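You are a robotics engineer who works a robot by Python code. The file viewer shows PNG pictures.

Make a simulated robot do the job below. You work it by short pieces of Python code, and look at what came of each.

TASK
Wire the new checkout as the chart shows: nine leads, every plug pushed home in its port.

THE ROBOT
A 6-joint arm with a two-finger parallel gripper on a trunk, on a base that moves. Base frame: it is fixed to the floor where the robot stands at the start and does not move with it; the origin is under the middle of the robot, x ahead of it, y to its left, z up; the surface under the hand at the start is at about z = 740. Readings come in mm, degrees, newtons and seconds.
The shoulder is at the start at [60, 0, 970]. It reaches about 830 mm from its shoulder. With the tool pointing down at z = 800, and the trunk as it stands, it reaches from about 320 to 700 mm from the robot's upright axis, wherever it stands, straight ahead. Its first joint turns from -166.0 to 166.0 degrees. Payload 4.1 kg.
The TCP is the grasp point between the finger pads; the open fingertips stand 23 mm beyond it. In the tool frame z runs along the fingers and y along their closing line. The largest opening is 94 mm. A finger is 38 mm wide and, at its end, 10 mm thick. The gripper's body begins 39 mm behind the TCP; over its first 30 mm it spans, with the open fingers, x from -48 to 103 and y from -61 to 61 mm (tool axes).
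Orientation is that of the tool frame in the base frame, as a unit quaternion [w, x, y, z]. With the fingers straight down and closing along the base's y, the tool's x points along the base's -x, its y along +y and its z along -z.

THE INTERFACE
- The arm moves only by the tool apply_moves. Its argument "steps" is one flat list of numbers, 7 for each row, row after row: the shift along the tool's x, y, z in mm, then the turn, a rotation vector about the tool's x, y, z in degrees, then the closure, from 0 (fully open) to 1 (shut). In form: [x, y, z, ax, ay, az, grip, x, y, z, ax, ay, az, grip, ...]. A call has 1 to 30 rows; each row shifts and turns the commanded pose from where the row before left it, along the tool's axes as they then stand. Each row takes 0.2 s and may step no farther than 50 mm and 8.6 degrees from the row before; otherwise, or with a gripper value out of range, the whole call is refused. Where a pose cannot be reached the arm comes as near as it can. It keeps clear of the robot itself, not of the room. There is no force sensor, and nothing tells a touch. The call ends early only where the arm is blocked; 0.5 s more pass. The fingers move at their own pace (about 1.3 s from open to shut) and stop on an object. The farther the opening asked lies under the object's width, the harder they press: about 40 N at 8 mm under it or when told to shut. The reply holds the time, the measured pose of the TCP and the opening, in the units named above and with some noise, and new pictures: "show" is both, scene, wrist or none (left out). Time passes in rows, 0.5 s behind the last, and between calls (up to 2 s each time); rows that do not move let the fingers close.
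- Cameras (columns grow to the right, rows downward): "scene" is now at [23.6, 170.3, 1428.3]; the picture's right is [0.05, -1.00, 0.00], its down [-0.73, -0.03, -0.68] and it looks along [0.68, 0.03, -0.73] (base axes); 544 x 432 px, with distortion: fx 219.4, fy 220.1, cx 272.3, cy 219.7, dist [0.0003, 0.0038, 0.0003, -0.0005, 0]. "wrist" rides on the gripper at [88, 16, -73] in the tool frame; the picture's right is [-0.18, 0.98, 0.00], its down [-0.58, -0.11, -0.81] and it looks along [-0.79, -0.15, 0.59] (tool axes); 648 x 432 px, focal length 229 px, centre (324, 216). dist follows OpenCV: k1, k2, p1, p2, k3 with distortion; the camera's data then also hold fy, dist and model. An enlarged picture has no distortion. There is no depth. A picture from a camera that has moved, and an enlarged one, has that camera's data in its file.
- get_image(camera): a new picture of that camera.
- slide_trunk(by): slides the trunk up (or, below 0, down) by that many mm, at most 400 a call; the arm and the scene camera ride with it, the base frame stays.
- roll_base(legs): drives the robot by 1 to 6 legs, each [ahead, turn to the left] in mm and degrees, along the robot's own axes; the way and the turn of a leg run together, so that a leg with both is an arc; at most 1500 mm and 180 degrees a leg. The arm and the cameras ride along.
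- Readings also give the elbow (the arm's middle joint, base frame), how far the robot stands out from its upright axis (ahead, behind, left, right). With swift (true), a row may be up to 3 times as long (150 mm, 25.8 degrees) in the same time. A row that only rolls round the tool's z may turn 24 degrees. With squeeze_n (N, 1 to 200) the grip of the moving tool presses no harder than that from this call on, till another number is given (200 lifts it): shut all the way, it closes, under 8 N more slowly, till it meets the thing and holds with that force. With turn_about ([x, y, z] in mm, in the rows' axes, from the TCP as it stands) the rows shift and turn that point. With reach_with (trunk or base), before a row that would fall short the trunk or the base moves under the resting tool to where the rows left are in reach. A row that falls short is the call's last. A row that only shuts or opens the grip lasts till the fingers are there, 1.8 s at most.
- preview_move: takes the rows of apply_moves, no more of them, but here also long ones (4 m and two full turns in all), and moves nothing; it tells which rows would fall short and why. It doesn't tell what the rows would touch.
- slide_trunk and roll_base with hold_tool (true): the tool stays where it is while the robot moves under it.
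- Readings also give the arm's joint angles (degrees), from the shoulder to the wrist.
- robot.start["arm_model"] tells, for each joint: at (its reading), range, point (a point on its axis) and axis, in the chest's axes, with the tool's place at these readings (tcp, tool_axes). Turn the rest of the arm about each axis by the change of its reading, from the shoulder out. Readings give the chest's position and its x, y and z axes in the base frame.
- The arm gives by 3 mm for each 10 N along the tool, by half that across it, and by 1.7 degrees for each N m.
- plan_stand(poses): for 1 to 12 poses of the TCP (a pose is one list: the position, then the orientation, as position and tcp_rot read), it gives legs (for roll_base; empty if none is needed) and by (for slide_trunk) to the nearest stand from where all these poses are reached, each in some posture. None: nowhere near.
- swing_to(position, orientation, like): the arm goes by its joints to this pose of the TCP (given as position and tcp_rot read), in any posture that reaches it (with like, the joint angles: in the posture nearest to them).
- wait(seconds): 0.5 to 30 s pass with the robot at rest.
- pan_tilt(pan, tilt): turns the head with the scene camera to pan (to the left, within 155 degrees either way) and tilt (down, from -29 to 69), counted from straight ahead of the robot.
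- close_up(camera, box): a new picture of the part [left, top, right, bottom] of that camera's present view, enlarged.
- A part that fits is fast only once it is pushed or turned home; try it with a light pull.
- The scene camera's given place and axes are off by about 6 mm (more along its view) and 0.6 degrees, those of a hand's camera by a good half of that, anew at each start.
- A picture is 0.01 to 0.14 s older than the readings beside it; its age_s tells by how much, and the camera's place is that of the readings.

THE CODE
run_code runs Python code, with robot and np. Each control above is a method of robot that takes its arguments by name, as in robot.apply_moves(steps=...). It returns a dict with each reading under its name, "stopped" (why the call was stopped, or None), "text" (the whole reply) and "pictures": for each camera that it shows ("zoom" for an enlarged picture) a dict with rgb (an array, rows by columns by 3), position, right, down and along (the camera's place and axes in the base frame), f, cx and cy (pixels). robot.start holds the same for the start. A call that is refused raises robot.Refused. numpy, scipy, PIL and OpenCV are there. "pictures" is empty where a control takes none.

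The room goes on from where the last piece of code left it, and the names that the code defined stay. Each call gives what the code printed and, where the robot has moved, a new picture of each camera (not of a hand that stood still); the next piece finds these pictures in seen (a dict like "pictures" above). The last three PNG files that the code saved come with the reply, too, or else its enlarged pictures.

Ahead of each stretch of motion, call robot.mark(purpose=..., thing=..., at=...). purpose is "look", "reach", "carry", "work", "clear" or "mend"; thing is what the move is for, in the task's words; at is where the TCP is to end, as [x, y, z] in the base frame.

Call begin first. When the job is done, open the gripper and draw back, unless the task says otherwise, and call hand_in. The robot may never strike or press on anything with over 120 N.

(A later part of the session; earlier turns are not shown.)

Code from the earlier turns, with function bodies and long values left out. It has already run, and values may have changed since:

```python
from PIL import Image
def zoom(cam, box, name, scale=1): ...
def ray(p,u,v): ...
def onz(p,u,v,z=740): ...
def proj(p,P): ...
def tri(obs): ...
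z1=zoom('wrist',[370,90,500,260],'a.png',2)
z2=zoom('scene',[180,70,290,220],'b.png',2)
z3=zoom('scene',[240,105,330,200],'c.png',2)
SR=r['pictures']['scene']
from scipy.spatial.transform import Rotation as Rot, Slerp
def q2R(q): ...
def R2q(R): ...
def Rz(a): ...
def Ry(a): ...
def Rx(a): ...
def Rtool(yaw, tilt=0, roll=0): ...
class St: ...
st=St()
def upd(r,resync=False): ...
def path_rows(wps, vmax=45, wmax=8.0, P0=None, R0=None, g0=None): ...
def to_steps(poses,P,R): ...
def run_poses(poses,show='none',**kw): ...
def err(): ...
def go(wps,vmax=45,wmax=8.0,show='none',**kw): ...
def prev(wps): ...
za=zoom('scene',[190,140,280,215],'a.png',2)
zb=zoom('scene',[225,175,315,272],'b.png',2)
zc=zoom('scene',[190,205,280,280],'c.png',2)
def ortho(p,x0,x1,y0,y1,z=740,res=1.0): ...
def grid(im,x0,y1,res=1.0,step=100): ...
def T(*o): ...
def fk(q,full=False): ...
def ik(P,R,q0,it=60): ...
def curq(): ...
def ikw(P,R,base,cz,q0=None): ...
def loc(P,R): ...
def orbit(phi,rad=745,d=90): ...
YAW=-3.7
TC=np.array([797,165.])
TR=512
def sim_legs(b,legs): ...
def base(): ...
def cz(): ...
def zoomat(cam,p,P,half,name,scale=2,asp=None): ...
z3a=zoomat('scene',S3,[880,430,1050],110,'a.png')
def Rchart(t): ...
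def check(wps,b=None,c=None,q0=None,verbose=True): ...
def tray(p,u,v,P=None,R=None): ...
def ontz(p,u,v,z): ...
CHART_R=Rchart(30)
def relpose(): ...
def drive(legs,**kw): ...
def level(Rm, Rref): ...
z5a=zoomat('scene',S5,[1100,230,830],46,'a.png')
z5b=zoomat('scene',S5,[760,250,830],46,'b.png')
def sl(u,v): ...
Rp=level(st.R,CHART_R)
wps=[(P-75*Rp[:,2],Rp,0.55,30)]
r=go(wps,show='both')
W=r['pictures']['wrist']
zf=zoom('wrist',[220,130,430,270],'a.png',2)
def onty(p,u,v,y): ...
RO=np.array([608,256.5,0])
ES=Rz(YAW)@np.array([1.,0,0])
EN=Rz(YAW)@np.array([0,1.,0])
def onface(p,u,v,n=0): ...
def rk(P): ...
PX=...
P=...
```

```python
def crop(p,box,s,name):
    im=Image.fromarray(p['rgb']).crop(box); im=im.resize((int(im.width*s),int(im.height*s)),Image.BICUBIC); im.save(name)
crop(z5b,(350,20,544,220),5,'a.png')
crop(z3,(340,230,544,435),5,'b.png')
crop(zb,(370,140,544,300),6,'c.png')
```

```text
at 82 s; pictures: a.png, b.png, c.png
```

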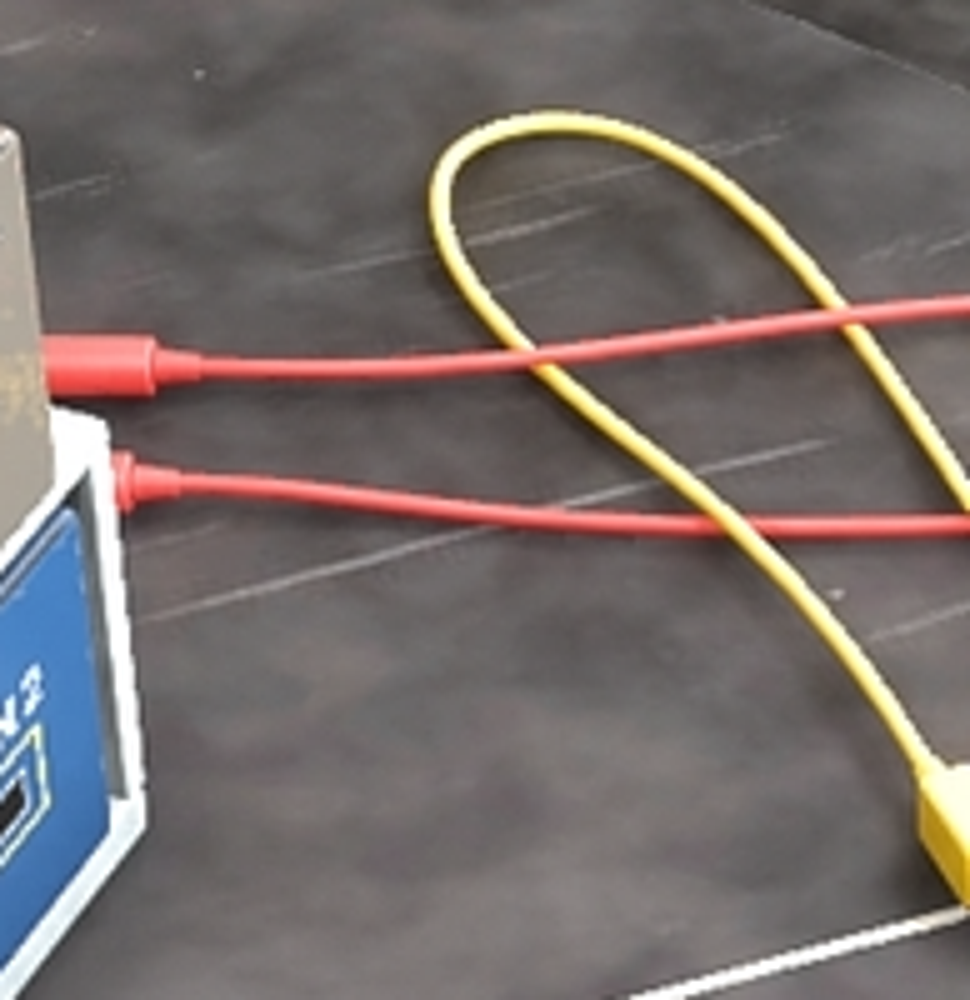

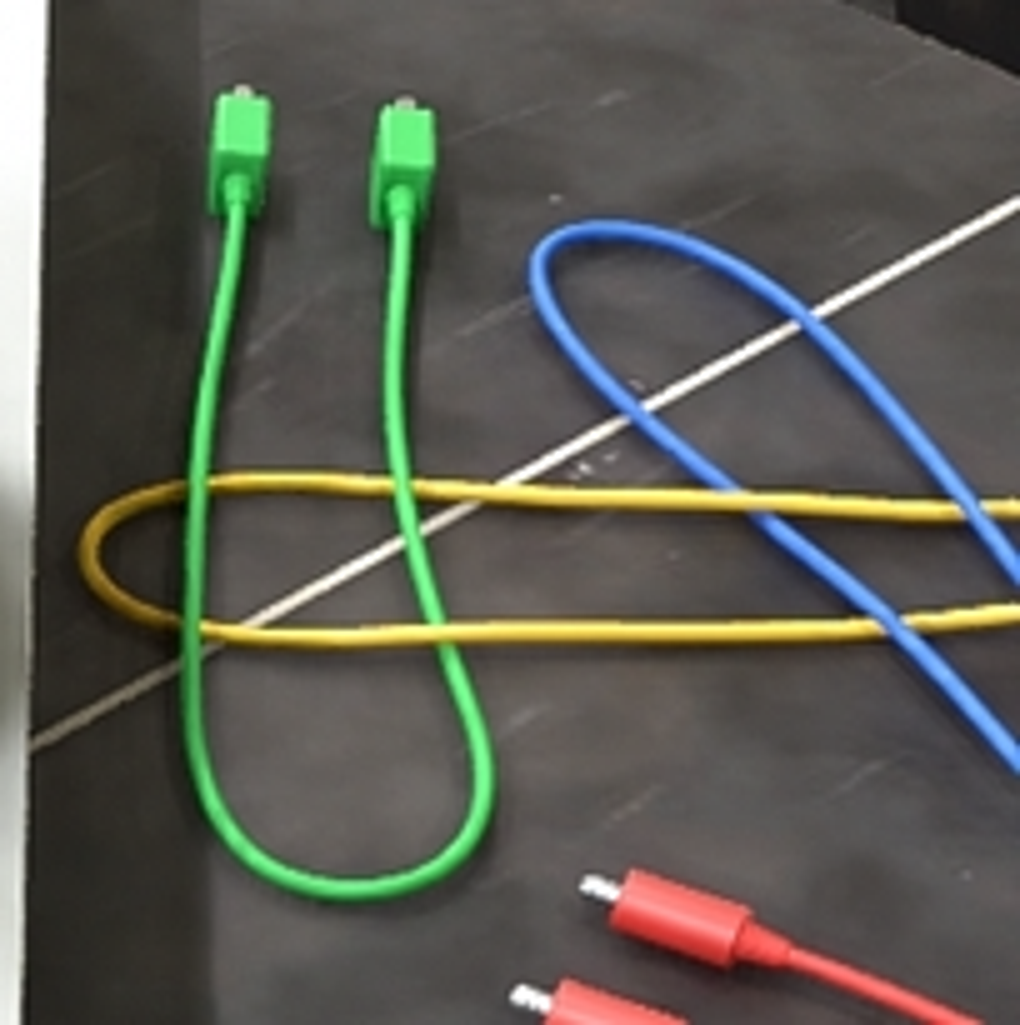

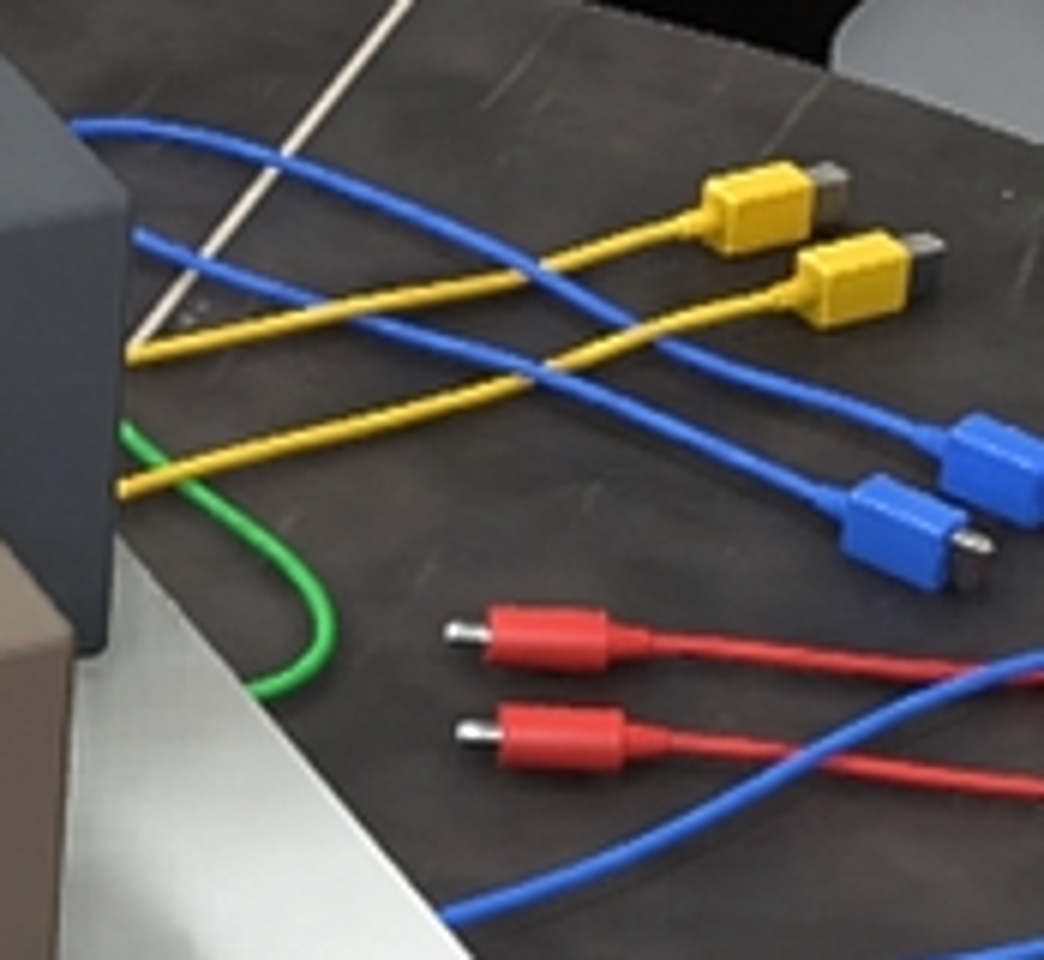

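```python
def Rg_(alpha,theta=55,roll=0):
    t=np.radians(theta)
    M=np.array([[np.cos(t),0,np.sin(t)],[0,-1,0],[np.sin(t),0,-np.cos(t)]])
    return Rz(alpha)@Rx(roll)@M
def unrk(s,n,z): return RO+s*ES+n*EN+np.array([0,0,z])
AIN=YAW-90
PS={'R_LAN2':42,'R_LAN1':90,'R_DC':138,'F_DC3':234,'F_DC2':276,'F_DC1':318,'C_DC':410,'C_LAN':451,'C_VID':492,'C_USB3':533,'C_USB2':574,'C_USB1':615,'CAM':54,'I_DC':160,'I_USB':210,'TELA':355,'CARTAO':502,'LEITOR':605}
UP=['CAM','I_DC','I_USB','TELA','CARTAO','LEITOR']
# closed-form IK (elbow up), both wrist branches
L1=np.hypot(35.6,312.3); L2=np.hypot(335.3,48.8)
Rz0=fk(np.zeros(6))[1]
_,_,P00,A00=fk(np.zeros(6),True); print(P00,A00,Rz0,fk(np.zeros(6))[0])
```

```text
[[  60.     0.  -160.8]
 [  60.     0.     0.1]
 [  96.2   -0.   312.2]
 [  60.    -0.   420.1]
 [  60.    -0.   649.1]
 [  60.    -0.   719.1]] [[ 0.  0. -1.]
 [ 0.  1.  0.]
 [ 0.  1.  0.]
 [-0.  0.  1.]
 [ 0.  1. -0.]
 [ 0.  0.  1.]] [[ 1.  0.  0.]
 [-0.  1.  0.]
 [-0. -0.  1.]] [ 60.   -0.1 826.1]
at 82 s; pictures: none, as the robot has not moved
```

```python
def aik(P,R,b,c):
    # all elbow-up solutions; returns list of q
    Rb=Rz(b[2]); Pl=Rb.T@(np.array(P,float)-[b[0],b[1],c]); Rl=Rb.T@R
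    w=Pl-177*Rl[:,2]-[60,0,0]
    a=np.degrees(np.arctan2(w[1],w[0])); rr=np.hypot(w[0],w[1]); d=np.hypot(rr,w[2])
    l1=np.hypot(36.2,312.1); l2=np.hypot(36.2,336.9); o1=np.degrees(np.arctan2(36.2,312.1)); o2=np.degrees(np.arctan2(36.2,336.9))
    if d>l1+l2-0.5: return []
    g=np.degrees(np.arccos((d*d-l1*l1-l2*l2)/(2*l1*l2)))
    q4=g+o1+o2
    q2=np.degrees(np.arctan2(rr,w[2])-np.arctan2(l2*np.sin(np.radians(g)),l1+l2*np.cos(np.radians(g))))-o1
    M=(Rz(a)@Ry(q2+q4)).T@Rl
    out=[]
    for sg in (1,-1):
        q5=sg*np.degrees(np.arccos(np.clip(M[2,2],-1,1)))
        qa=np.degrees(np.arctan2(sg*M[1,2],sg*M[0,2])); qb=np.degrees(np.arctan2(sg*M[2,1],-sg*M[2,0]))
        out.append(np.array([-a,q2,q4,qa,q5,qb]))
    return out
QL=np.array([[-103,103],[-84,118],[18,147],[-164,164],[-115,115],[-172,172.]])
def marg(q): return min(np.min(np.minimum(q-QL[:,0],QL[:,1]-q)),abs(q[4])-5)
print(aik(st.mP,st.mR,base(),cz()),curq())
for k in ('R_LAN2','F_DC2','C_LAN','C_USB1','CAM','LEITOR'):
  for c in (1000,1156):
    z=(880 if k in UP else 785)+22
    line=[]
    for phi in range(40,135,10):
        ms=[-99,-99]
        sols=[aik(unrk(PS[k],n,zz),Rg_(AIN),orbit(phi),c) for n,zz in ((33,z),(110,z))]
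        if all(sols): ms=[min(marg(s[i]) for s in sols) for i in (0,1)]
        line.append('%d:%d/%d'%(phi,ms[0],ms[1]))
    print(k,c,' '.join(line))
print(aik(unrk(451,33,807),Rg_(AIN),orbit(60),1156))
```

```text
[array([ -1.1,  -1.5,  90.6,  -1.8,  61. , -86.3]), array([ -1.1,  -1.5,  90.6, 178.2, -61. ,  93.7])] [ -1.3  -1.7  90.6  -2.1  61.1 -85.9]
R_LAN2 1000 40:-99/-99 50:-99/-99 60:31/31 70:21/21 80:16/14 90:-6/-3 100:1/0 110:4/4 120:-4/-4 130:-11/-11
R_LAN2 1156 40:-99/-99 50:-99/-99 60:-99/-99 70:22/20 80:14/3 90:-8/-6 100:-2/-5 110:4/-2 120:-4/-4 130:-11/-11
F_DC2 1000 40:20/20 50:16/16 60:10/10 70:0/0 80:-2/-1 90:-8/-8 100:-13/-13 110:-16/-16 120:-18/-18 130:-99/-99
F_DC2 1156 40:20/19 50:16/8 60:10/0 70:-4/-5 80:-5/-5 90:-8/-8 100:-13/-13 110:-16/-16 120:-99/-99 130:-99/-99
C_LAN 1000 40:5/5 50:-3/-3 60:-11/-10 70:-18/-18 80:-22/-22 90:-25/-25 100:-99/-99 110:-99/-99 120:-99/-99 130:-99/-99
C_LAN 1156 40:5/-6 50:-3/-7 60:-12/-10 70:-18/-18 80:-22/-22 90:-99/-99 100:-99/-99 110:-99/-99 120:-99/-99 130:-99/-99
C_USB1 1000 40:-19/-19 50:-28/-28 60:-35/-35 70:-37/-37 80:-37/-37 90:-99/-99 100:-99/-99 110:-99/-99 120:-99/-99 130:-99/-99
C_USB1 1156 40:-19/-19 50:-28/-28 60:-35/-35 70:-37/-37 80:-99/-99 90:-99/-99 100:-99/-99 110:-99/-99 120:-99/-99 130:-99/-99
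CAM 1000 40:-99/-99 50:-99/-99 60:30/30 70:20/20 80:10/10 90:-4/0 100:11/11 110:3/3 120:-5/-5 130:-11/-11
CAM 1156 40:-99/-99 50:-99/-99 60:29/29 70:21/21 80:16/6 90:-9/-5 100:1/-2 110:3/3 120:-5/-5 130:-11/-11
LEITOR 1000 40:-17/-17 50:-26/-26 60:-33/-33 70:-36/-36 80:-36/-36 90:-99/-99 100:-99/-99 110:-99/-99 120:-99/-99 130:-99/-99
LEITOR 1156 40:-17/-17 50:-26/-26 60:-33/-33 70:-36/-36 80:-36/-36 90:-99/-99 100:-99/-99 110:-99/-99 120:-99/-99 130:-99/-99
[array([-113.7,   71.4,   92.1,  176.6,   38.5,    1.2]), array([-113.7,   71.4,   92.1,   -3.4,  -38.5, -178.8])]
at 82 s; pictures: none, as the robot has not moved
```

```python
from scipy.optimize import least_squares
RAD=770; PHI0=72
def track(t):
    # t in degrees along the orbit; below PHI0 a straight tangent (1 deg = RAD*pi/180 mm)
    if t>=PHI0: return np.array(orbit(t,RAD))
    b=np.array(orbit(PHI0,RAD)); return sim_legs(b,[[-(PHI0-t)*RAD*np.pi/180,0]])
def wrap(a): return (a+180)%360-180
def biarc(b0,b1,sign):
    d=np.linalg.norm(b1[:2]-b0[:2]); dh=wrap(b1[2]-b0[2])
    def f(x):
        e=sim_legs(b0,[[x[0],x[1]],[x[0],dh-x[1]]]); return e[:2]-b1[:2]
    s=least_squares(f,[sign*d/2,dh/2+0.01]); x=s.x
    return [[x[0],x[1]],[x[0],dh-x[1]]]
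FEET=np.array([[380,227],[780,573],[1214,103],[814,-243.]])
def clearance(b0,legs):
    b=np.array(b0,float); c1=c2=1e9
    tow=np.array([[x,y] for x in np.linspace(-256,-80,5) for y in np.linspace(-180,180,9)])
    for s,t in legs:
        for i in range(20):
            b=sim_legs(b,[[s/20,t/20]]); R2=Rz(b[2])[:2,:2]
            c1=min(c1,np.min(np.linalg.norm(tow@R2.T+b[:2]-TC,axis=1))-TR)
            f=np.abs((FEET-b[:2])@R2)-[256,268]; c2=min(c2,np.min(np.linalg.norm(np.maximum(f,0),axis=1)))
    return round(c1),round(c2)
robot.mark(purpose='reach', thing='the near yellow lead', at=[570,421,900])
legs=[[-686,0],[-1100,89.5]]
print(sim_legs(base(),legs))
r=drive(legs)
legs=biarc(base(),track(115),-1); print(legs,clearance(base(),legs))
```

```text
[182.7 804.5 180.1]
t 91.0 base [172.8, 841.9, -179.4] pos [-341.7, 833.3, 1358.0] None ['cut short: leg 2']
[[np.float64(-151.4845103505649), np.float64(-5.309020339246913)], [np.float64(-151.4845103505649), np.float64(29.70902033924689)]] (13, 87)
at 91 s; pictures: scene, wrist
```

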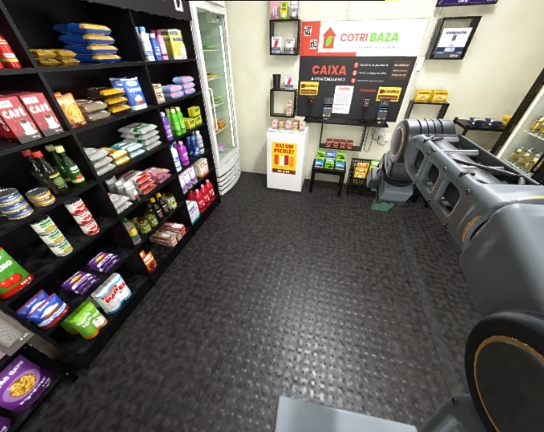

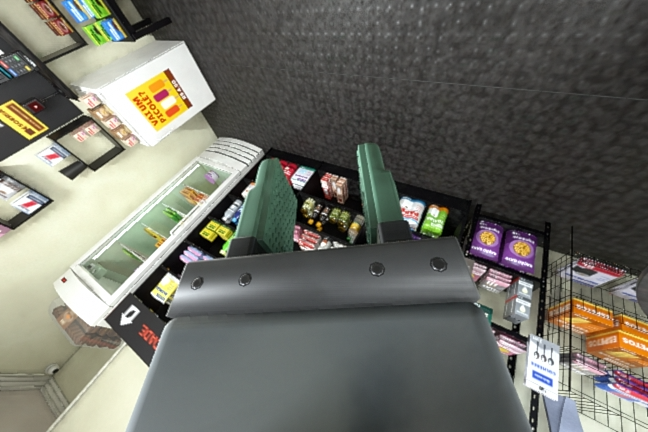

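```python
for z in (1100,1150,1200,1230):
    print(z,[onz(SR,u/2,v/2,z)[:2] for u,v in [(372,293),(656,500),(245,378),(535,660)]])
def plan_legs(b0,b1,sign,cmin=55,wh=6):
    d=np.linalg.norm(np.array(b1[:2])-b0[:2]); dh=wrap(b1[2]-b0[2])
    tow=np.array([[x,y] for x in np.linspace(-256,-80,4) for y in (-TOWW,0,TOWW)])
    def f(x):
        legs=[[x[0],x[1]],[x[2],x[3]]]; b=np.array(b0,float); pen=[]
        for s,t in legs:
            for i in range(6):
                b=sim_legs(b,[[s/6,t/6]]); R2=Rz(b[2])[:2,:2]
                c1=np.min(np.linalg.norm(tow@R2.T+b[:2]-TC,axis=1))-TR
                ff=np.abs((FEET-b[:2])@R2)-[256,268]; c2=np.min(np.linalg.norm(np.maximum(ff,0),axis=1))
                pen+= [8*max(0,cmin-c1),8*max(0,cmin-c2)]
        return np.r_[b[:2]-b1[:2],wh*wrap(b[2]-b1[2]),pen,0.05*(x[0]-x[2]),0.8*(x[1]-x[3])]
    x=least_squares(f,[sign*d/2,dh/2+0.01,sign*d/2,dh/2+0.01]).x
    legs=[[round(x[0]),round(x[1],1)],[round(x[2]),round(x[3],1)]]
    if abs(x[1]/x[0]-x[3]/x[2])*abs(x[0])<2.0: legs=[[legs[0][0]+legs[1][0],legs[0][1]+legs[1][1]]]
    print('legs',legs,'end',sim_legs(b0,legs),'target',np.array(b1),'clear',clearance(b0,legs))
    return legs
TOWW=180
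legs=plan_legs(base(),track(115),-1)
```

```text
1100 [array([-269.1, -235.4]), array([-264.1,  105.8]), array([-128.1, -236.7]), array([-123.2,  105.7])]
1150 [array([-244. , -177.9]), array([-239.8,  108.4]), array([-125.7, -179. ]), array([-121.6,  108.3])]
1200 [array([-218.9, -120.4]), array([-215.5,  111. ]), array([-123.4, -121.3]), array([-120. ,  110.9])]
1230 [array([-203.9,  -85.9]), array([-201. ,  112.5]), array([-121.9,  -86.6]), array([-119.1,  112.5])]
legs [[-294, np.float64(10.5)], [-5, np.float64(13.8)]] end [ 469.6  873.4 -155.1] target [471.6 862.9 205. ] clear (55, 85)
at 91 s; pictures: none, as the robot has not moved
```

```python
legs=[[-315,25]]; print(sim_legs(base(),legs),clearance(base(),legs))
r=drive(legs)
def headto(P):
    b=base(); Pl=Rz(b[2]).T@(np.array(P,float)-[b[0],b[1],0])
    d=Pl-[-45,150,cz()+440]
    pan=np.degrees(np.arctan2(d[1],d[0])); tilt=np.degrees(np.arctan2(-d[2],np.hypot(d[0],d[1])))
    r=robot.pan_tilt(pan=float(np.clip(pan,-150,150)),tilt=float(np.clip(tilt,-25,68))); upd(r); return r['pictures']['scene']
S7=headto([560,330,740])
z7=zoomat('scene',S7,[470,340,740],60,'a.png')
z7b=zoomat('scene',S7,[730,250,830],46,'b.png')
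```

```text
[ 477.2  912.7 -154.4] (85, 144)
t 93.7 base [478.3, 910.4, -154.5] pos [18.9, 689.2, 1357.4] None []
at 95 s; pictures: scene, wrist, a.png, b.png
```

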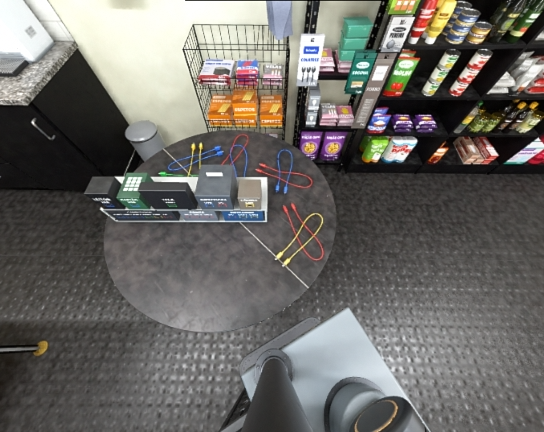

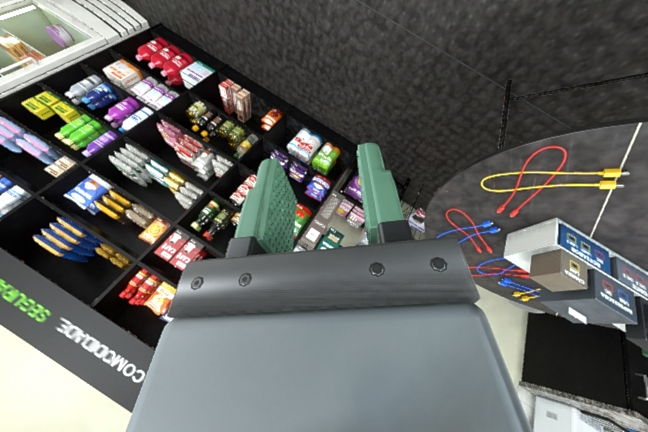

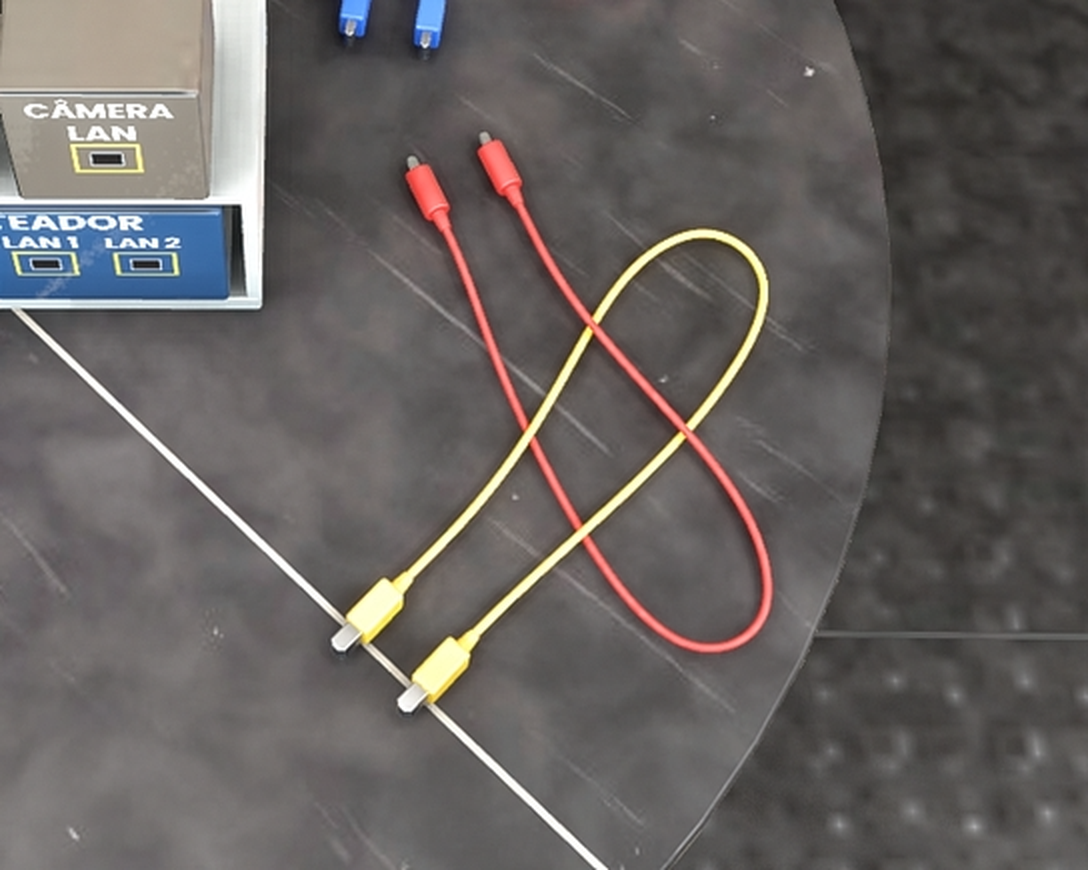

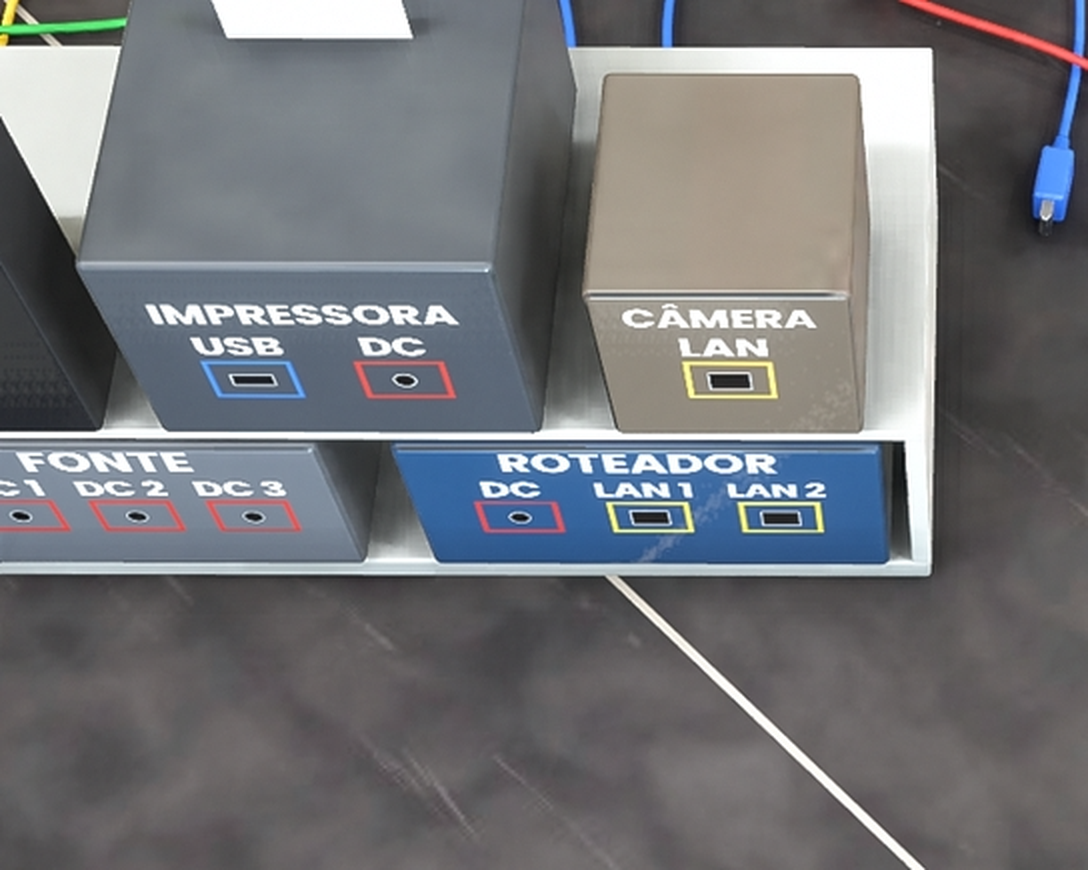

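```python
def camR(p):
    M=np.c_[p['right'],p['down'],p['along']]; U,_,Vt=np.linalg.svd(M); return U@Vt
def corr(p,x):
    R=camR(p); R2=R@Rot.from_rotvec(np.radians(x[:3])).as_matrix()
    q=dict(p); q['position']=np.array(p['position'])+R@x[3:6]; q['right'],q['down'],q['along']=R2[:,0],R2[:,1],R2[:,2]; return q
OB={}
def add(k,p,u,v): OB.setdefault(k,[]).append((p,u/2,v/2))
for k,(p,u,v) in PX.items(): add(k,p,u,v)
for k,(u,v) in {'R_LAN2':(990,573),'R_LAN1':(953,508),'R_DC':(918,445),'F_DC3':(856,331),'CAM':(983,377),'I_DC':(901,243),'I_USB':(867,188),'TELA':(781,48),'C_DC':(761,156),'F_DC2':(831,287),'F_DC1':(807,243)}.items(): add(k,zc,u,v)
for k,(u,v) in {'R_LAN2':(781,518),'R_LAN1':(651,517),'R_DC':(520,517),'F_DC3':(253,516),'F_DC2':(136,516),'F_DC1':(20,515),'CAM':(730,381),'I_DC':(404,380),'I_USB':(253,380)}.items(): add(k,z7b,u,v)
for k,(u,v) in {'C_USB1':(52,735),'C_USB2':(93,707),'C_USB3':(131,681),'C_VID':(169,655),'C_LAN':(205,630),'LEITOR':(46,666),'CARTAO':(147,599),'TELA':(284,513)}.items(): add(k,z3a,u,v)
for k,o in {'rtl':[(z2,669,826),(zb,612,695),(z7b,933,433)],'rtr':[(z2,923,843),(zb,915,629),(z7b,933,48)],'camtop':[(z2,664,700),(zb,602,522),(z7b,849,294),(z5b,706,93)],
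 'topnear':[(z3a,727,107),(za,615,371),(z2,392,187)],'lownear':[(z3a,782,479),(zc,247,371),(z2,250,612)],'bnl':[(z3a,705,618),(zc,326,798),(z2,328,832)],'bfr':[(z3a,243,723),(z2,665,543)],'topfar':[(z3a,252,362),(za,427,96)]}.items():
    for p,u,v in o: add(k,p,u,v)
keys=list(OB)
def fba(x):
    res=[]
    for k in keys:
        o=[(corr(p,x),u,v) for p,u,v in OB[k]]; P,_=tri(o)
        for p,u,v in o: res+=list((proj(p,P)-[u,v])/p['f']*1000)
    return np.r_[res,x[:3]/0.5,x[3:]/5]
s=least_squares(fba,np.zeros(6),loss='soft_l1'); XS=s.x
print(np.round(XS,2).tolist(), np.sqrt(np.mean(fba(np.zeros(6))**2)), np.sqrt(np.mean(fba(XS)**2)))
for k in keys:
    P,res=tri([(corr(p,XS),u,v) for p,u,v in OB[k]]); print(k,rk(P),res)
```

```text
[0.12, -0.07, -0.08, -4.69, -0.33, -5.16] 2.946580052632633 0.6098144684651265
C_USB1 [634.6  68.7 881.2] [0.2 0.2]
C_USB2 [591.5  51.3 852.9] [0. 0.]
C_USB3 [552.2  46.  845.1] [0.2 0.2]
C_VID [508.6  35.8 829.3] [0.1 0.1]
C_LAN [464.7  26.6 815.7] [0.3 0.3]
C_DC [415.   12.1 792.8] [0.4 0.4]
LEITOR [609.9  29.  906. ] [0.3 0.3]
CARTAO [516.3  32.2 913.2] [0.8 0.8]
TELA [361.1  11.5 883.2] [0.5 0.3 0.7]
F_DC1 [322.5  11.9 793.2] [0.3 0.3 0.3]
F_DC2 [280.6  11.6 792.9] [0.2 0.2 0.1]
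F_DC3 [239.   11.2 793.1] [0.2 0.2 0.3]
I_USB [215.6  11.  884. ] [0.3 0.2 0.4]
I_DC [166.1  10.5 884.2] [0.5 0.2 0.5]
R_DC [143.2  11.  793.5] [0.2 0.1 0.2]
R_LAN1 [ 96.3  10.5 792.9] [0.2 0.1 0.1]
R_LAN2 [ 49.4  10.3 794. ] [0.4 0.3 0.6]
CAM [ 59.6  10.1 883.7] [0.4 0.4 0.2]
rtl [ -4.8   6.7 845.4] [1.5 2.  1. ]
rtr [  -2.2 -159.3  845.6] [0.6 1.4 1.2]
camtop [ 18.5   7.6 931.7] [0.1 1.1 0.5 0.8]
topnear [  66.9  134.3 1201.9] [1.4 1.9 2. ]
lownear [ 59.  283.3 946.5] [0.7 0.4 0.7]
bnl [ 58.5 281.5 745.6] [0.2 0.5 0.5]
bfr [474.7  90.8 747.4] [1.4 1.4]
topfar [ 476.6  133.4 1205.2] [0.2 0.2]
at 95 s; pictures: none, as the robot has not moved
```

```python
def cs(p): return corr(p,XS)
def fkw(q,b=None,c=None):
    b=base() if b is None else b; c=cz() if c is None else c
    p,R=fk(q); Rb=Rz(b[2]); return Rb@p+[b[0],b[1],c],Rb@R
def jpath(P1,R1,g,branch=None,q0=None,P0=None,R0=None,vmax=45,wmax=8.0,verbose=True):
    q0=curq() if q0 is None else q0; P0=st.P if P0 is None else P0; R0=st.R if R0 is None else R0
    sols=aik(P1,R1,base(),cz())
    if not sols: raise ValueError('no ik')
    if branch is None: q1=min(sols,key=lambda q:np.abs(q-q0).sum()+(1000 if marg(q)<0 else 0))
    else: q1=sols[branch]
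    N=200; ts=np.linspace(0,1,N+1); F=[fkw(q0+(q1-q0)*t) for t in ts]
    e0=P0-F[0][0]; e1=np.array(P1)-F[-1][0]
    r0=Rot.from_matrix(R0@F[0][1].T).as_rotvec(); r1=Rot.from_matrix(R1@F[-1][1].T).as_rotvec()
    F=[(p+e0*(1-t)+e1*t,Rot.from_rotvec(r0*(1-t)+r1*t).as_matrix()@R) for (p,R),t in zip(F,ts)]
    cost=np.r_[0,np.cumsum([max(np.linalg.norm(F[i+1][0]-F[i][0])/vmax,np.degrees(Rot.from_matrix(F[i][1].T@F[i+1][1]).magnitude())/wmax,np.abs(q1-q0).max()/N/12) for i in range(N)])]
    n=int(np.ceil(cost[-1]*1.06))+1
    idx=[int(np.argmin(np.abs(cost-cost[-1]*i/n))) for i in range(1,n+1)]; idx[-1]=N
    poses=[(F[i][0],F[i][1],g) for i in idx]
    if verbose: print('q',q0,'->',q1,'rows',n,'marg %.0f'%marg(q1),'minz %.0f'%min(p[0][2] for p in poses))
    return poses
def gop(poses,show='none',**kw):
    r=run_poses(poses,show,**kw); e=err()
    print('t',r['time'],'pos',r['position'],'err',e[0],e[1],'gap',r['finger_gap'],'J',curq(),'cz',cz()); return r
c7=cs(z7)
for k,(u,v) in {'y2 tip':(336,640),'y2 sh':(355,622),'y2 rear':(393,585),'y1 tip':(402,700),'y1 sh':(422,682),'y1 rear':(461,645)}.items(): print(k,onz(c7,u/2,v/2,760))
print(onz(c7,413/2,160/2,748),onz(c7,485/2,135/2,748))
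Pm=np.array([557,436,0.])
a=np.array([np.cos(np.radians(43)),np.sin(np.radians(43)),0])
ps=jpath(Pm-25*a+[0,0,880],Rg_(43),1.0)
for p in ps[::3]: print(p[0],p[1][:,2])
```

```text
y2 tip [580.2 438.8 760. ]
y2 sh [571.3 431.  760. ]
y2 rear [553.3 414.8 760. ]
y1 tip [553.3 467.2 760. ]
y1 sh [544.  459.7 760. ]
y1 rear [525.6 444.  760. ]
[525.6 185.  748. ] [487.7 172.  748. ]
q [ -1.3  -1.6  90.6  -2.1  61.1 -85.9] -> [-65.4  74.3  63.2  37.5  87.   30.1] rows 21 marg 28 minz 880
[  22.9  656.  1335.1] [-0.4 -0.2 -0.9]
[  53.8  563.3 1267.6] [-0.2 -0.2 -1. ]
[ 111.5  482.4 1197.1] [ 0.1 -0.2 -1. ]
[ 188.   422.5 1127.7] [ 0.3 -0.1 -1. ]
[ 278.9  385.7 1058.3] [ 0.4  0.1 -0.9]
[376.9 375.  990.2] [ 0.5  0.3 -0.8]
[477.4 392.5 922.4] [ 0.6  0.4 -0.7]
at 95 s; pictures: none, as the robot has not moved
```

```python
robot.mark(purpose='reach', thing='the near yellow lead (router LAN 2 to computer LAN)', at=list(Pm-25*a+[0,0,880]))
r=gop(ps[:17],show='wrist')
WA=r['pictures']['wrist']; WA['P']=st.mP.copy(); WA['R']=st.mR.copy()
def wz(P,half,name,p=None,scale=2):
    p=robot.get_image(camera='wrist')['pictures']['wrist'] if p is None else p
    z=zoomat('wrist',p,P,half,name,scale); z['P']=st.mP.copy(); z['R']=st.mR.copy(); return z
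wa=wz([557,436,750],54,'a.png')
r=gop(ps[17:],show='both')
WB=r['pictures']['wrist']
wb=wz([557,436,750],54,'b.png')
zg=zoomat('scene',r['pictures']['scene'],st.mP-40*st.mR[:,2],46,'c.png')
print(st.mP,st.mR)
```

```text
t 99.7 pos [412.3, 376.1, 966.2] err [ 0.2 -1.7 -0.3] [ 0.2 -0.1  0.3] gap 0.0 J [-53.4  60.2  67.8  29.8  82.6   8.1] cz 1155.8
t 101.6 pos [540.8, 419.2, 882.5] err [2.1 0.2 2.5] [-0.   0.1  0.2] gap 0.0 J [-65.7  74.1  63.   37.3  87.3  30.4] cz 1155.8
[540.8 419.2 882.5] [[ 0.4  0.7  0.6]
 [ 0.4 -0.7  0.6]
 [ 0.8 -0.  -0.6]]
at 102 s; pictures: scene, wrist, a.png, b.png, c.png
```

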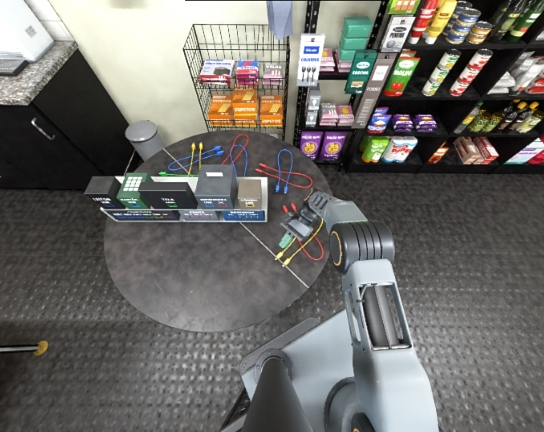

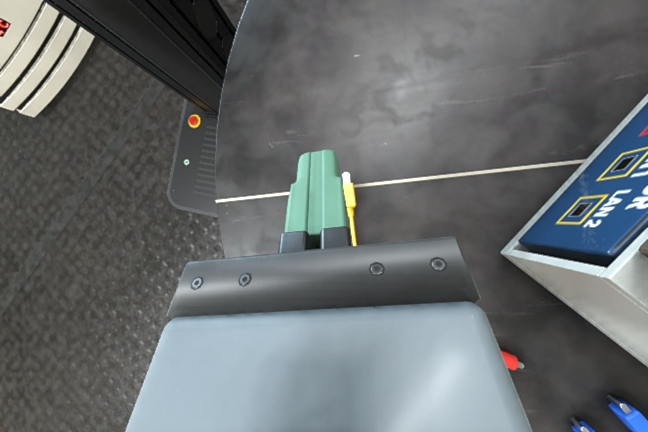

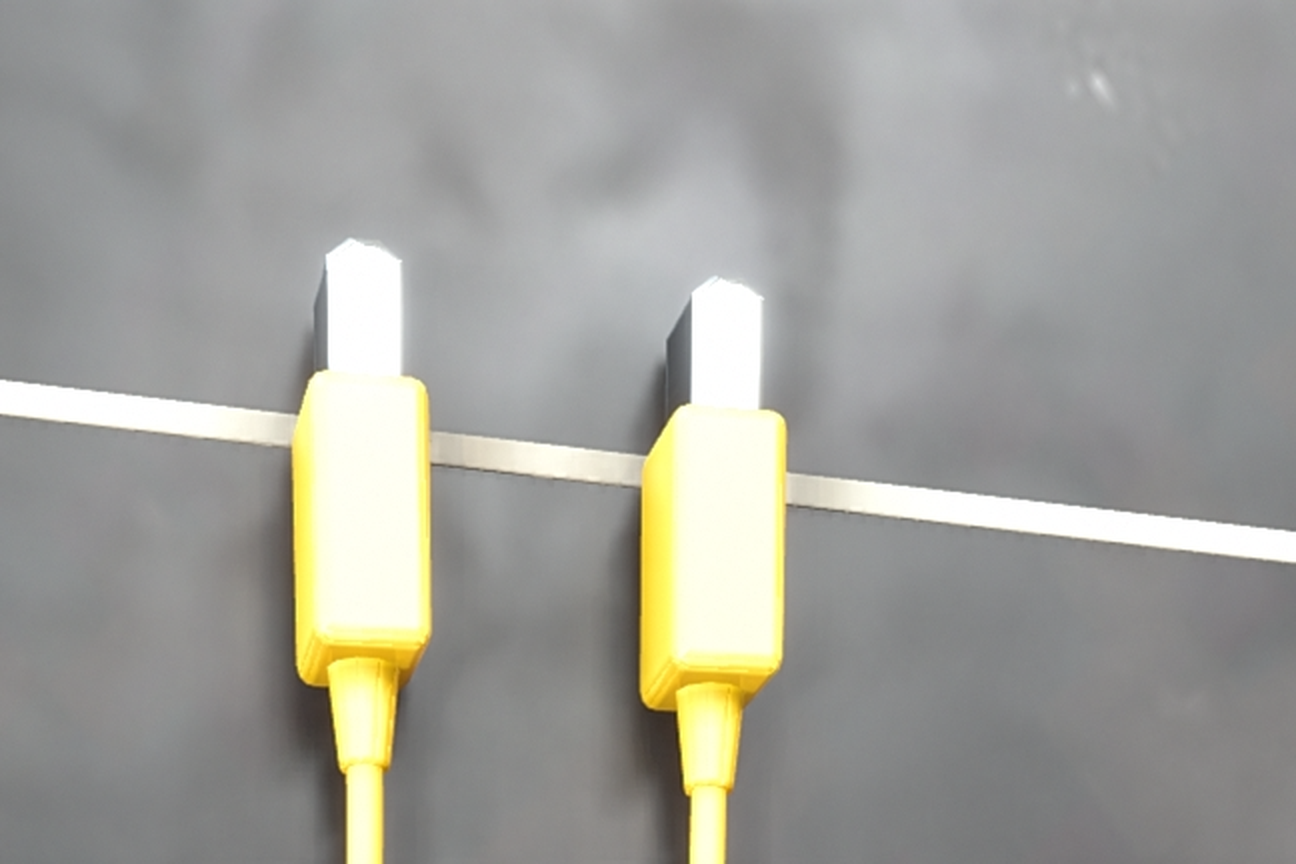

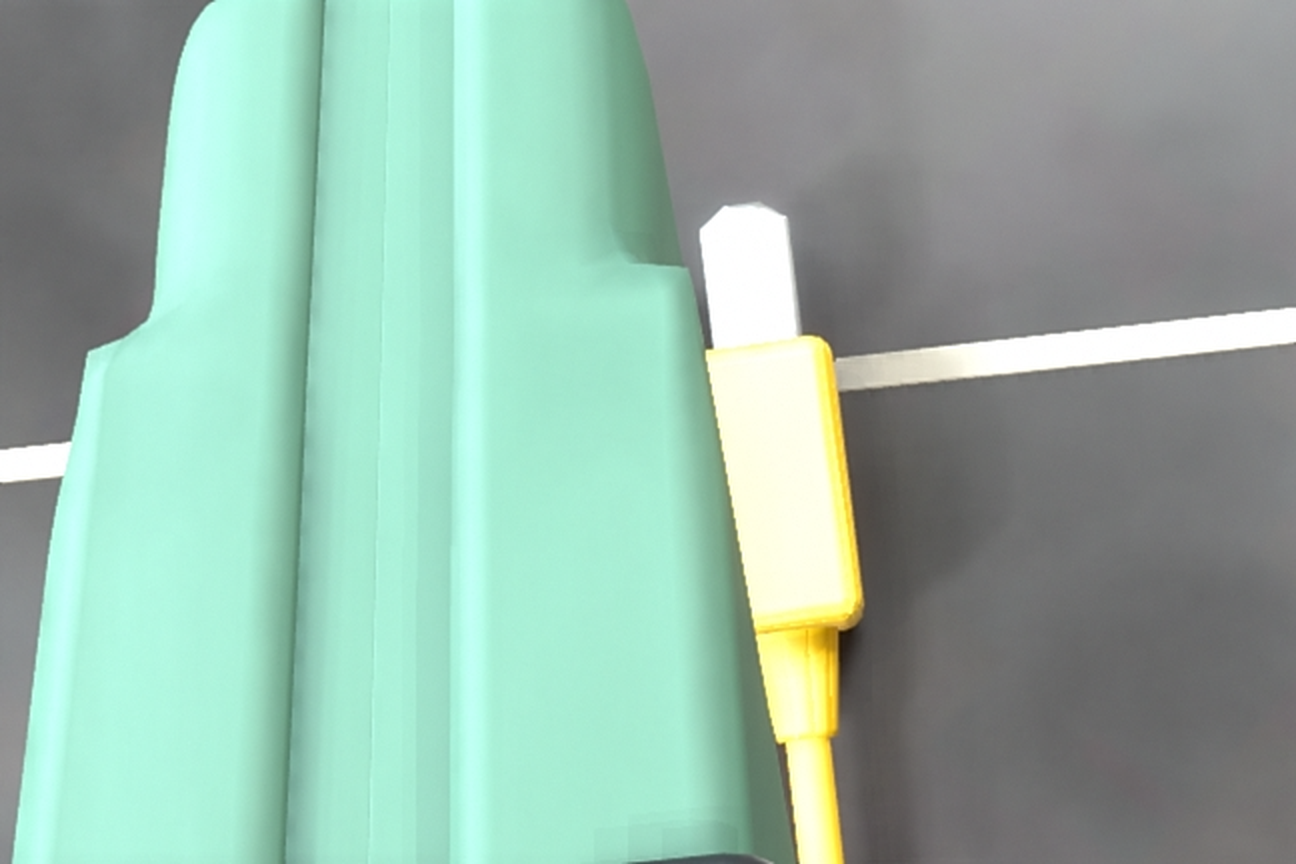

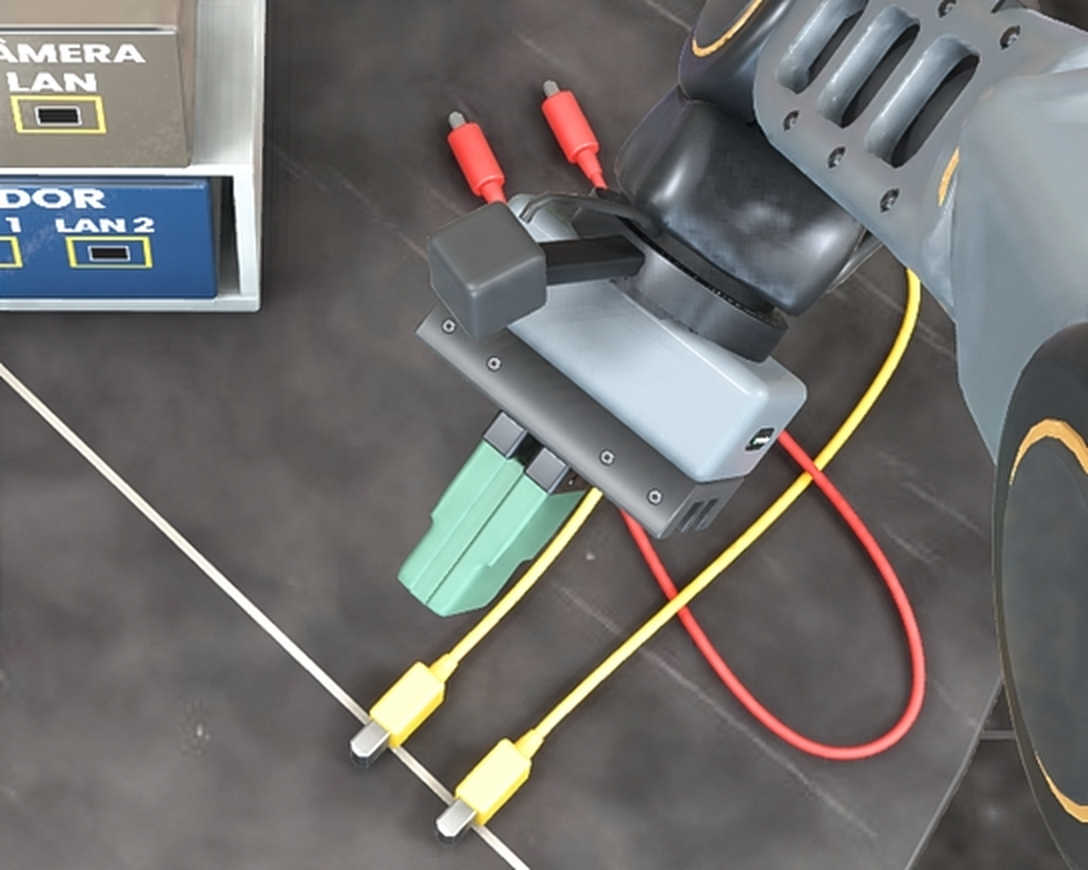

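```python
np.set_printoptions(precision=2,suppress=True,linewidth=170)
# nominal mount of the hand camera in the tool frame
print(st.mR.T@(np.array(wb['position'])-st.mP), (st.mR.T@camR(wb)).T, {k:v for k,v in wb.items() if k in('f','cx','cy','position','right')})
CT=np.mean([p['R'].T@(np.array(p['position'])-p['P']) for p in (wa,wb,WA)],0)
CR=Rot.from_matrix([p['R'].T@camR(p) for p in (wa,wb,WA)]).mean().as_matrix()
print(CT,CR.T)
def toolcam(p,x):
    q={k:p[k] for k in('f','cx','cy')}; q['position']=CT; q['right'],q['down'],q['along']=CR.T; return corr(q,x)
FO={'step':[(wb,0,-1,88,352),(wb,0,1,688,268),(zf,41.9,-1,176,373),(zf,41.9,1,1050,249),(z,85,-1,262,655),(z,85,1,1033,545),(z1,94,1,735,365)],
    'tip':[(zf,41.9,-1,356,175),(zf,41.9,1,853,93),(z,85,-1,368,547),(z,85,1,901,458),(z1,94,1,524,238)]}
def ffing(x,F):
    res=[]
    for (k,obs),f in zip(FO.items(),F.reshape(-1,3)):
        for p,g,sg,u,v in obs:
            c=toolcam(p,x); res+=list((proj(c,[f[0],sg*(g/2+f[1]),f[2]])-[u/2,v/2])/p['f']*1000)
    return np.array(res)
def f(x): return np.r_[ffing(x[:6],x[6:])/1.5,x[:3]/0.35,x[3:6]/3]
s=least_squares(f,np.r_[np.zeros(6),19,13,5,19,0,23]); print(s.x); print(ffing(s.x[:6],s.x[6:]))
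XW=s.x[:6]; F0=s.x[6:]
print(toolcam(wb,XW)['position'])
def cw(p): return corr(p,XW)
for k,o in {'y2 sh R':[(wa,786,412),(wb,828,337)],'y2 rear R':[(wa,783,660),(wb,856,605)],'tipR':[(wa,763,298),(wb,787,217)],'tipL':[(wa,692,292),(wb,699,230)],'relief':[(wa,709,790),(wb,807,737)]}.items():
    print(k,tri([(cw(p),u/2,v/2) for p,u,v in o]))
```

```text
[ 87.07  17.82 -72.49] [[-0.18  0.98 -0.  ]
 [-0.58 -0.11 -0.81]
 [-0.79 -0.15  0.59]] {'position': array([546.4, 399.8, 995.4]), 'right': array([ 0.59, -0.79, -0.15]), 'f': 1372.5, 'cx': 240.0, 'cy': 366.0}
[ 88.5   16.38 -72.55] [[-0.18  0.98 -0.  ]
 [-0.58 -0.11 -0.81]
 [-0.79 -0.15  0.59]]
Traceback (most recent call last):
  File "code39", line 18, in <module>
    s=least_squares(f,np.r_[np.zeros(6),19,13,5,19,0,23]); print(s.x); print(ffing(s.x[:6],s.x[6:]))
  File "code39", line 17, in f
    def f(x): return np.r_[ffing(x[:6],x[6:])/1.5,x[:3]/0.35,x[3:6]/3]
                           ~~~~~^^^^^^^^^^^^^
  File "code39", line 15, in ffing
    c=toolcam(p,x); res+=list((proj(c,[f[0],sg*(g/2+f[1]),f[2]])-[u/2,v/2])/p['f']*1000)
  File "code39", line 8, in toolcam
    q={k:p[k] for k in('f','cx','cy')}; q['position']=CT; q['right'],q['down'],q['along']=CR.T; return corr(q,x)
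         ~^^^
TypeError: 'int' object is not subscriptable
at 102 s; pictures: none, as the robot has not moved
```

```python
z85=robot.close_up(camera='wrist',box=[150,0,500,260])['pictures']['zoom']
for i in range(6):
    r=robot.get_image(camera='wrist'); p=r['pictures']['wrist']; print(p['position'],np.array(p['along'])*1000,[k for k in r if k!='pictures'],r['text'][:100].replace('\n','|'))
for i in range(4):
    r=robot.close_up(camera='wrist',box=[280,140,388,212]); p=r['pictures']['zoom']; print(p['position'],np.array(p['along'])*1000,p['cx'],p['cy'],p['f'])
FO['step'][4]=(z85,85,-1,262,655); FO['step'][5]=(z85,85,1,1033,545); FO['tip'][2]=(z85,85,-1,368,547); FO['tip'][3]=(z85,85,1,901,458)
CT=np.array([88,16.4,-72.8])
s=least_squares(f,np.r_[np.zeros(6),19,13,5,19,0,23]); print(s.x); print(ffing(s.x[:6],s.x[6:]))
XW=s.x[:6]; F0=s.x[6:]
print(toolcam(wb,XW)['position'])
def cw(p): return corr(p,XW)
for k,o in {'y2 sh R':[(wa,786,412),(wb,828,337)],'y2 rear R':[(wa,783,660),(wb,856,605)],'tipR':[(wa,763,298),(wb,787,217)],'tipL':[(wa,692,292),(wb,699,230)],'relief':[(wa,709,790),(wb,807,737)]}.items():
    print(k,tri([(cw(p),u/2,v/2) for p,u,v in o]))
```

```text
[546.4 399.8 995.4] [ -80.8  128.9 -988.4] ['stopped', 'text', 'taken'] taken
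[546.4 399.8 995.4] [ -80.8  128.9 -988.4] ['stopped', 'text', 'taken'] taken
[546.4 399.8 995.4] [ -80.8  128.9 -988.4] ['stopped', 'text', 'taken'] taken
[546.4 399.8 995.4] [ -80.8  128.9 -988.4] ['stopped', 'text', 'taken'] taken
[546.4 399.8 995.4] [ -80.8  128.9 -988.4] ['stopped', 'text', 'taken'] taken
[546.4 399.8 995.4] [ -80.8  128.9 -988.4] ['stopped', 'text', 'taken'] taken
[546.4 399.8 995.4] [ -80.8  128.9 -988.4] 264.0 456.0 1372.5
[546.4 399.8 995.4] [ -80.8  128.9 -988.4] 264.0 456.0 1372.5
[546.4 399.8 995.4] [ -80.8  128.9 -988.4] 264.0 456.0 1372.5
[546.4 399.8 995.4] [ -80.8  128.9 -988.4] 264.0 456.0 1372.5
[ 0.11  0.26  0.53  0.55 -0.06 -0.08 14.25 12.04  2.51 12.9   0.49 25.3 ]
[-1.96  2.08  2.58  0.71  2.48  1.62 -4.12  1.69 -2.   -2.08  0.11 -3.02 -0.08 -0.47  1.48 -0.62 -0.88  0.78  0.09 -1.61  1.53  1.57  1.19 -0.71]
[ 88.    16.96 -72.8 ]
y2 sh R (array([574.49, 425.37, 748.24]), array([1.3, 1.3]))
y2 rear R (array([556.63, 408.87, 748.81]), array([1.5, 1.5]))
tipR (array([581.26, 434.91, 746.5 ]), array([1.4, 1.4]))
tipL (array([575.75, 440.71, 746.5 ]), array([1.4, 1.4]))
relief (array([544.53, 405.61, 739.78]), array([1.6, 1.6]))
at 102 s; pictures: 100_zoom.png, 101_zoom.png, 102_zoom.png
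```

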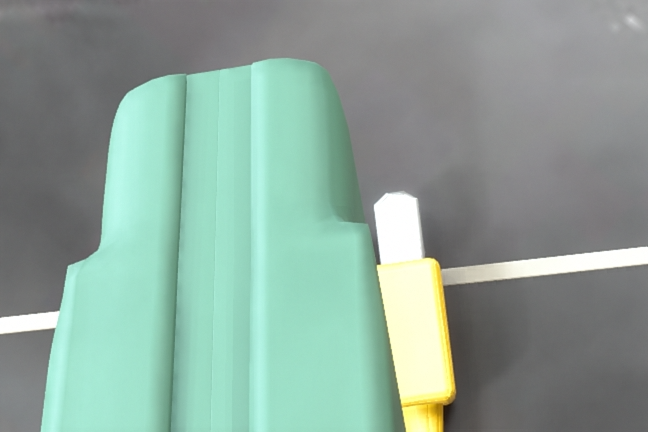

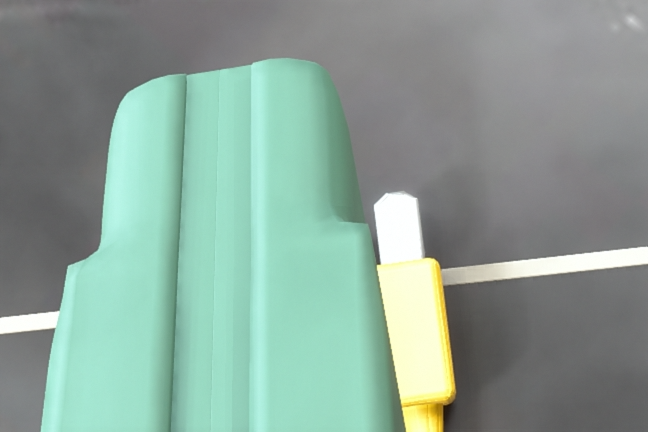

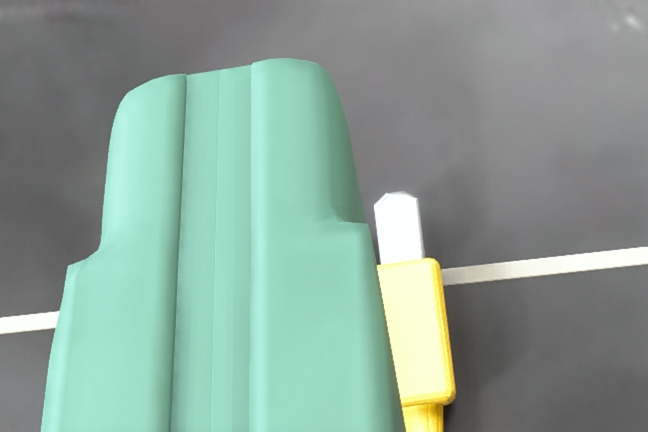

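```python
for i in range(6):
    r=robot.wait(seconds=0.5); p=robot.get_image(camera='wrist')['pictures']['wrist']
    R=q2R(r['tcp_rot']); print(r['position'],r['tcp_rot'],r['joint angles'],r['chest position'],r['robot x, y, heading'],p['position'],R.T@(p['position']-np.array(r['position'])))
print(st.P)
print(WA['position'],wa['position'],wa['P'],wa['age_s'])
```

```text
[540.8, 419.4, 882.4] [-0.169, 0.826, 0.326, 0.429] [-65.7, 74.1, 0.0, 63.0, 37.3, 87.3, 30.4] [479.8, 912.6, 1155.8] [478.3, 910.4, -154.5] [546.5 399.9 995.3] [ 87.08  18.2  -72.43]
[540.8, 419.3, 882.4] [-0.169, 0.826, 0.326, 0.429] [-65.7, 74.1, 0.0, 63.0, 37.3, 87.3, 30.4] [479.8, 912.6, 1155.8] [478.3, 910.4, -154.5] [546.5 399.9 995.3] [ 87.11  18.12 -72.37]
[540.8, 419.3, 882.4] [-0.169, 0.826, 0.326, 0.429] [-65.7, 74.1, 0.0, 63.0, 37.3, 87.3, 30.4] [479.8, 912.6, 1155.8] [478.3, 910.4, -154.5] [546.5 399.9 995.3] [ 87.11  18.12 -72.37]
[540.8, 419.3, 882.4] [-0.169, 0.826, 0.326, 0.429] [-65.7, 74.1, 0.0, 63.0, 37.3, 87.3, 30.4] [479.8, 912.6, 1155.8] [478.3, 910.4, -154.5] [546.5 399.9 995.3] [ 87.11  18.12 -72.37]
[540.8, 419.3, 882.4] [-0.169, 0.826, 0.326, 0.429] [-65.7, 74.1, 0.0, 63.0, 37.3, 87.3, 30.4] [479.8, 912.6, 1155.8] [478.3, 910.4, -154.5] [546.5 399.9 995.3] [ 87.11  18.12 -72.37]
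[540.8, 419.3, 882.4] [-0.169, 0.826, 0.326, 0.429] [-65.7, 74.1, 0.0, 63.0, 37.3, 87.3, 30.4] [479.8, 912.6, 1155.8] [478.3, 910.4, -154.5] [546.5 399.9 995.3] [ 87.11  18.12 -72.37]
[538.72 418.95 880.  ]
[ 413.   410.  1077.2] [ 413.   410.  1077.2] [412.3 376.1 966.2] 0.141
at 105 s; pictures: scene, wrist
```

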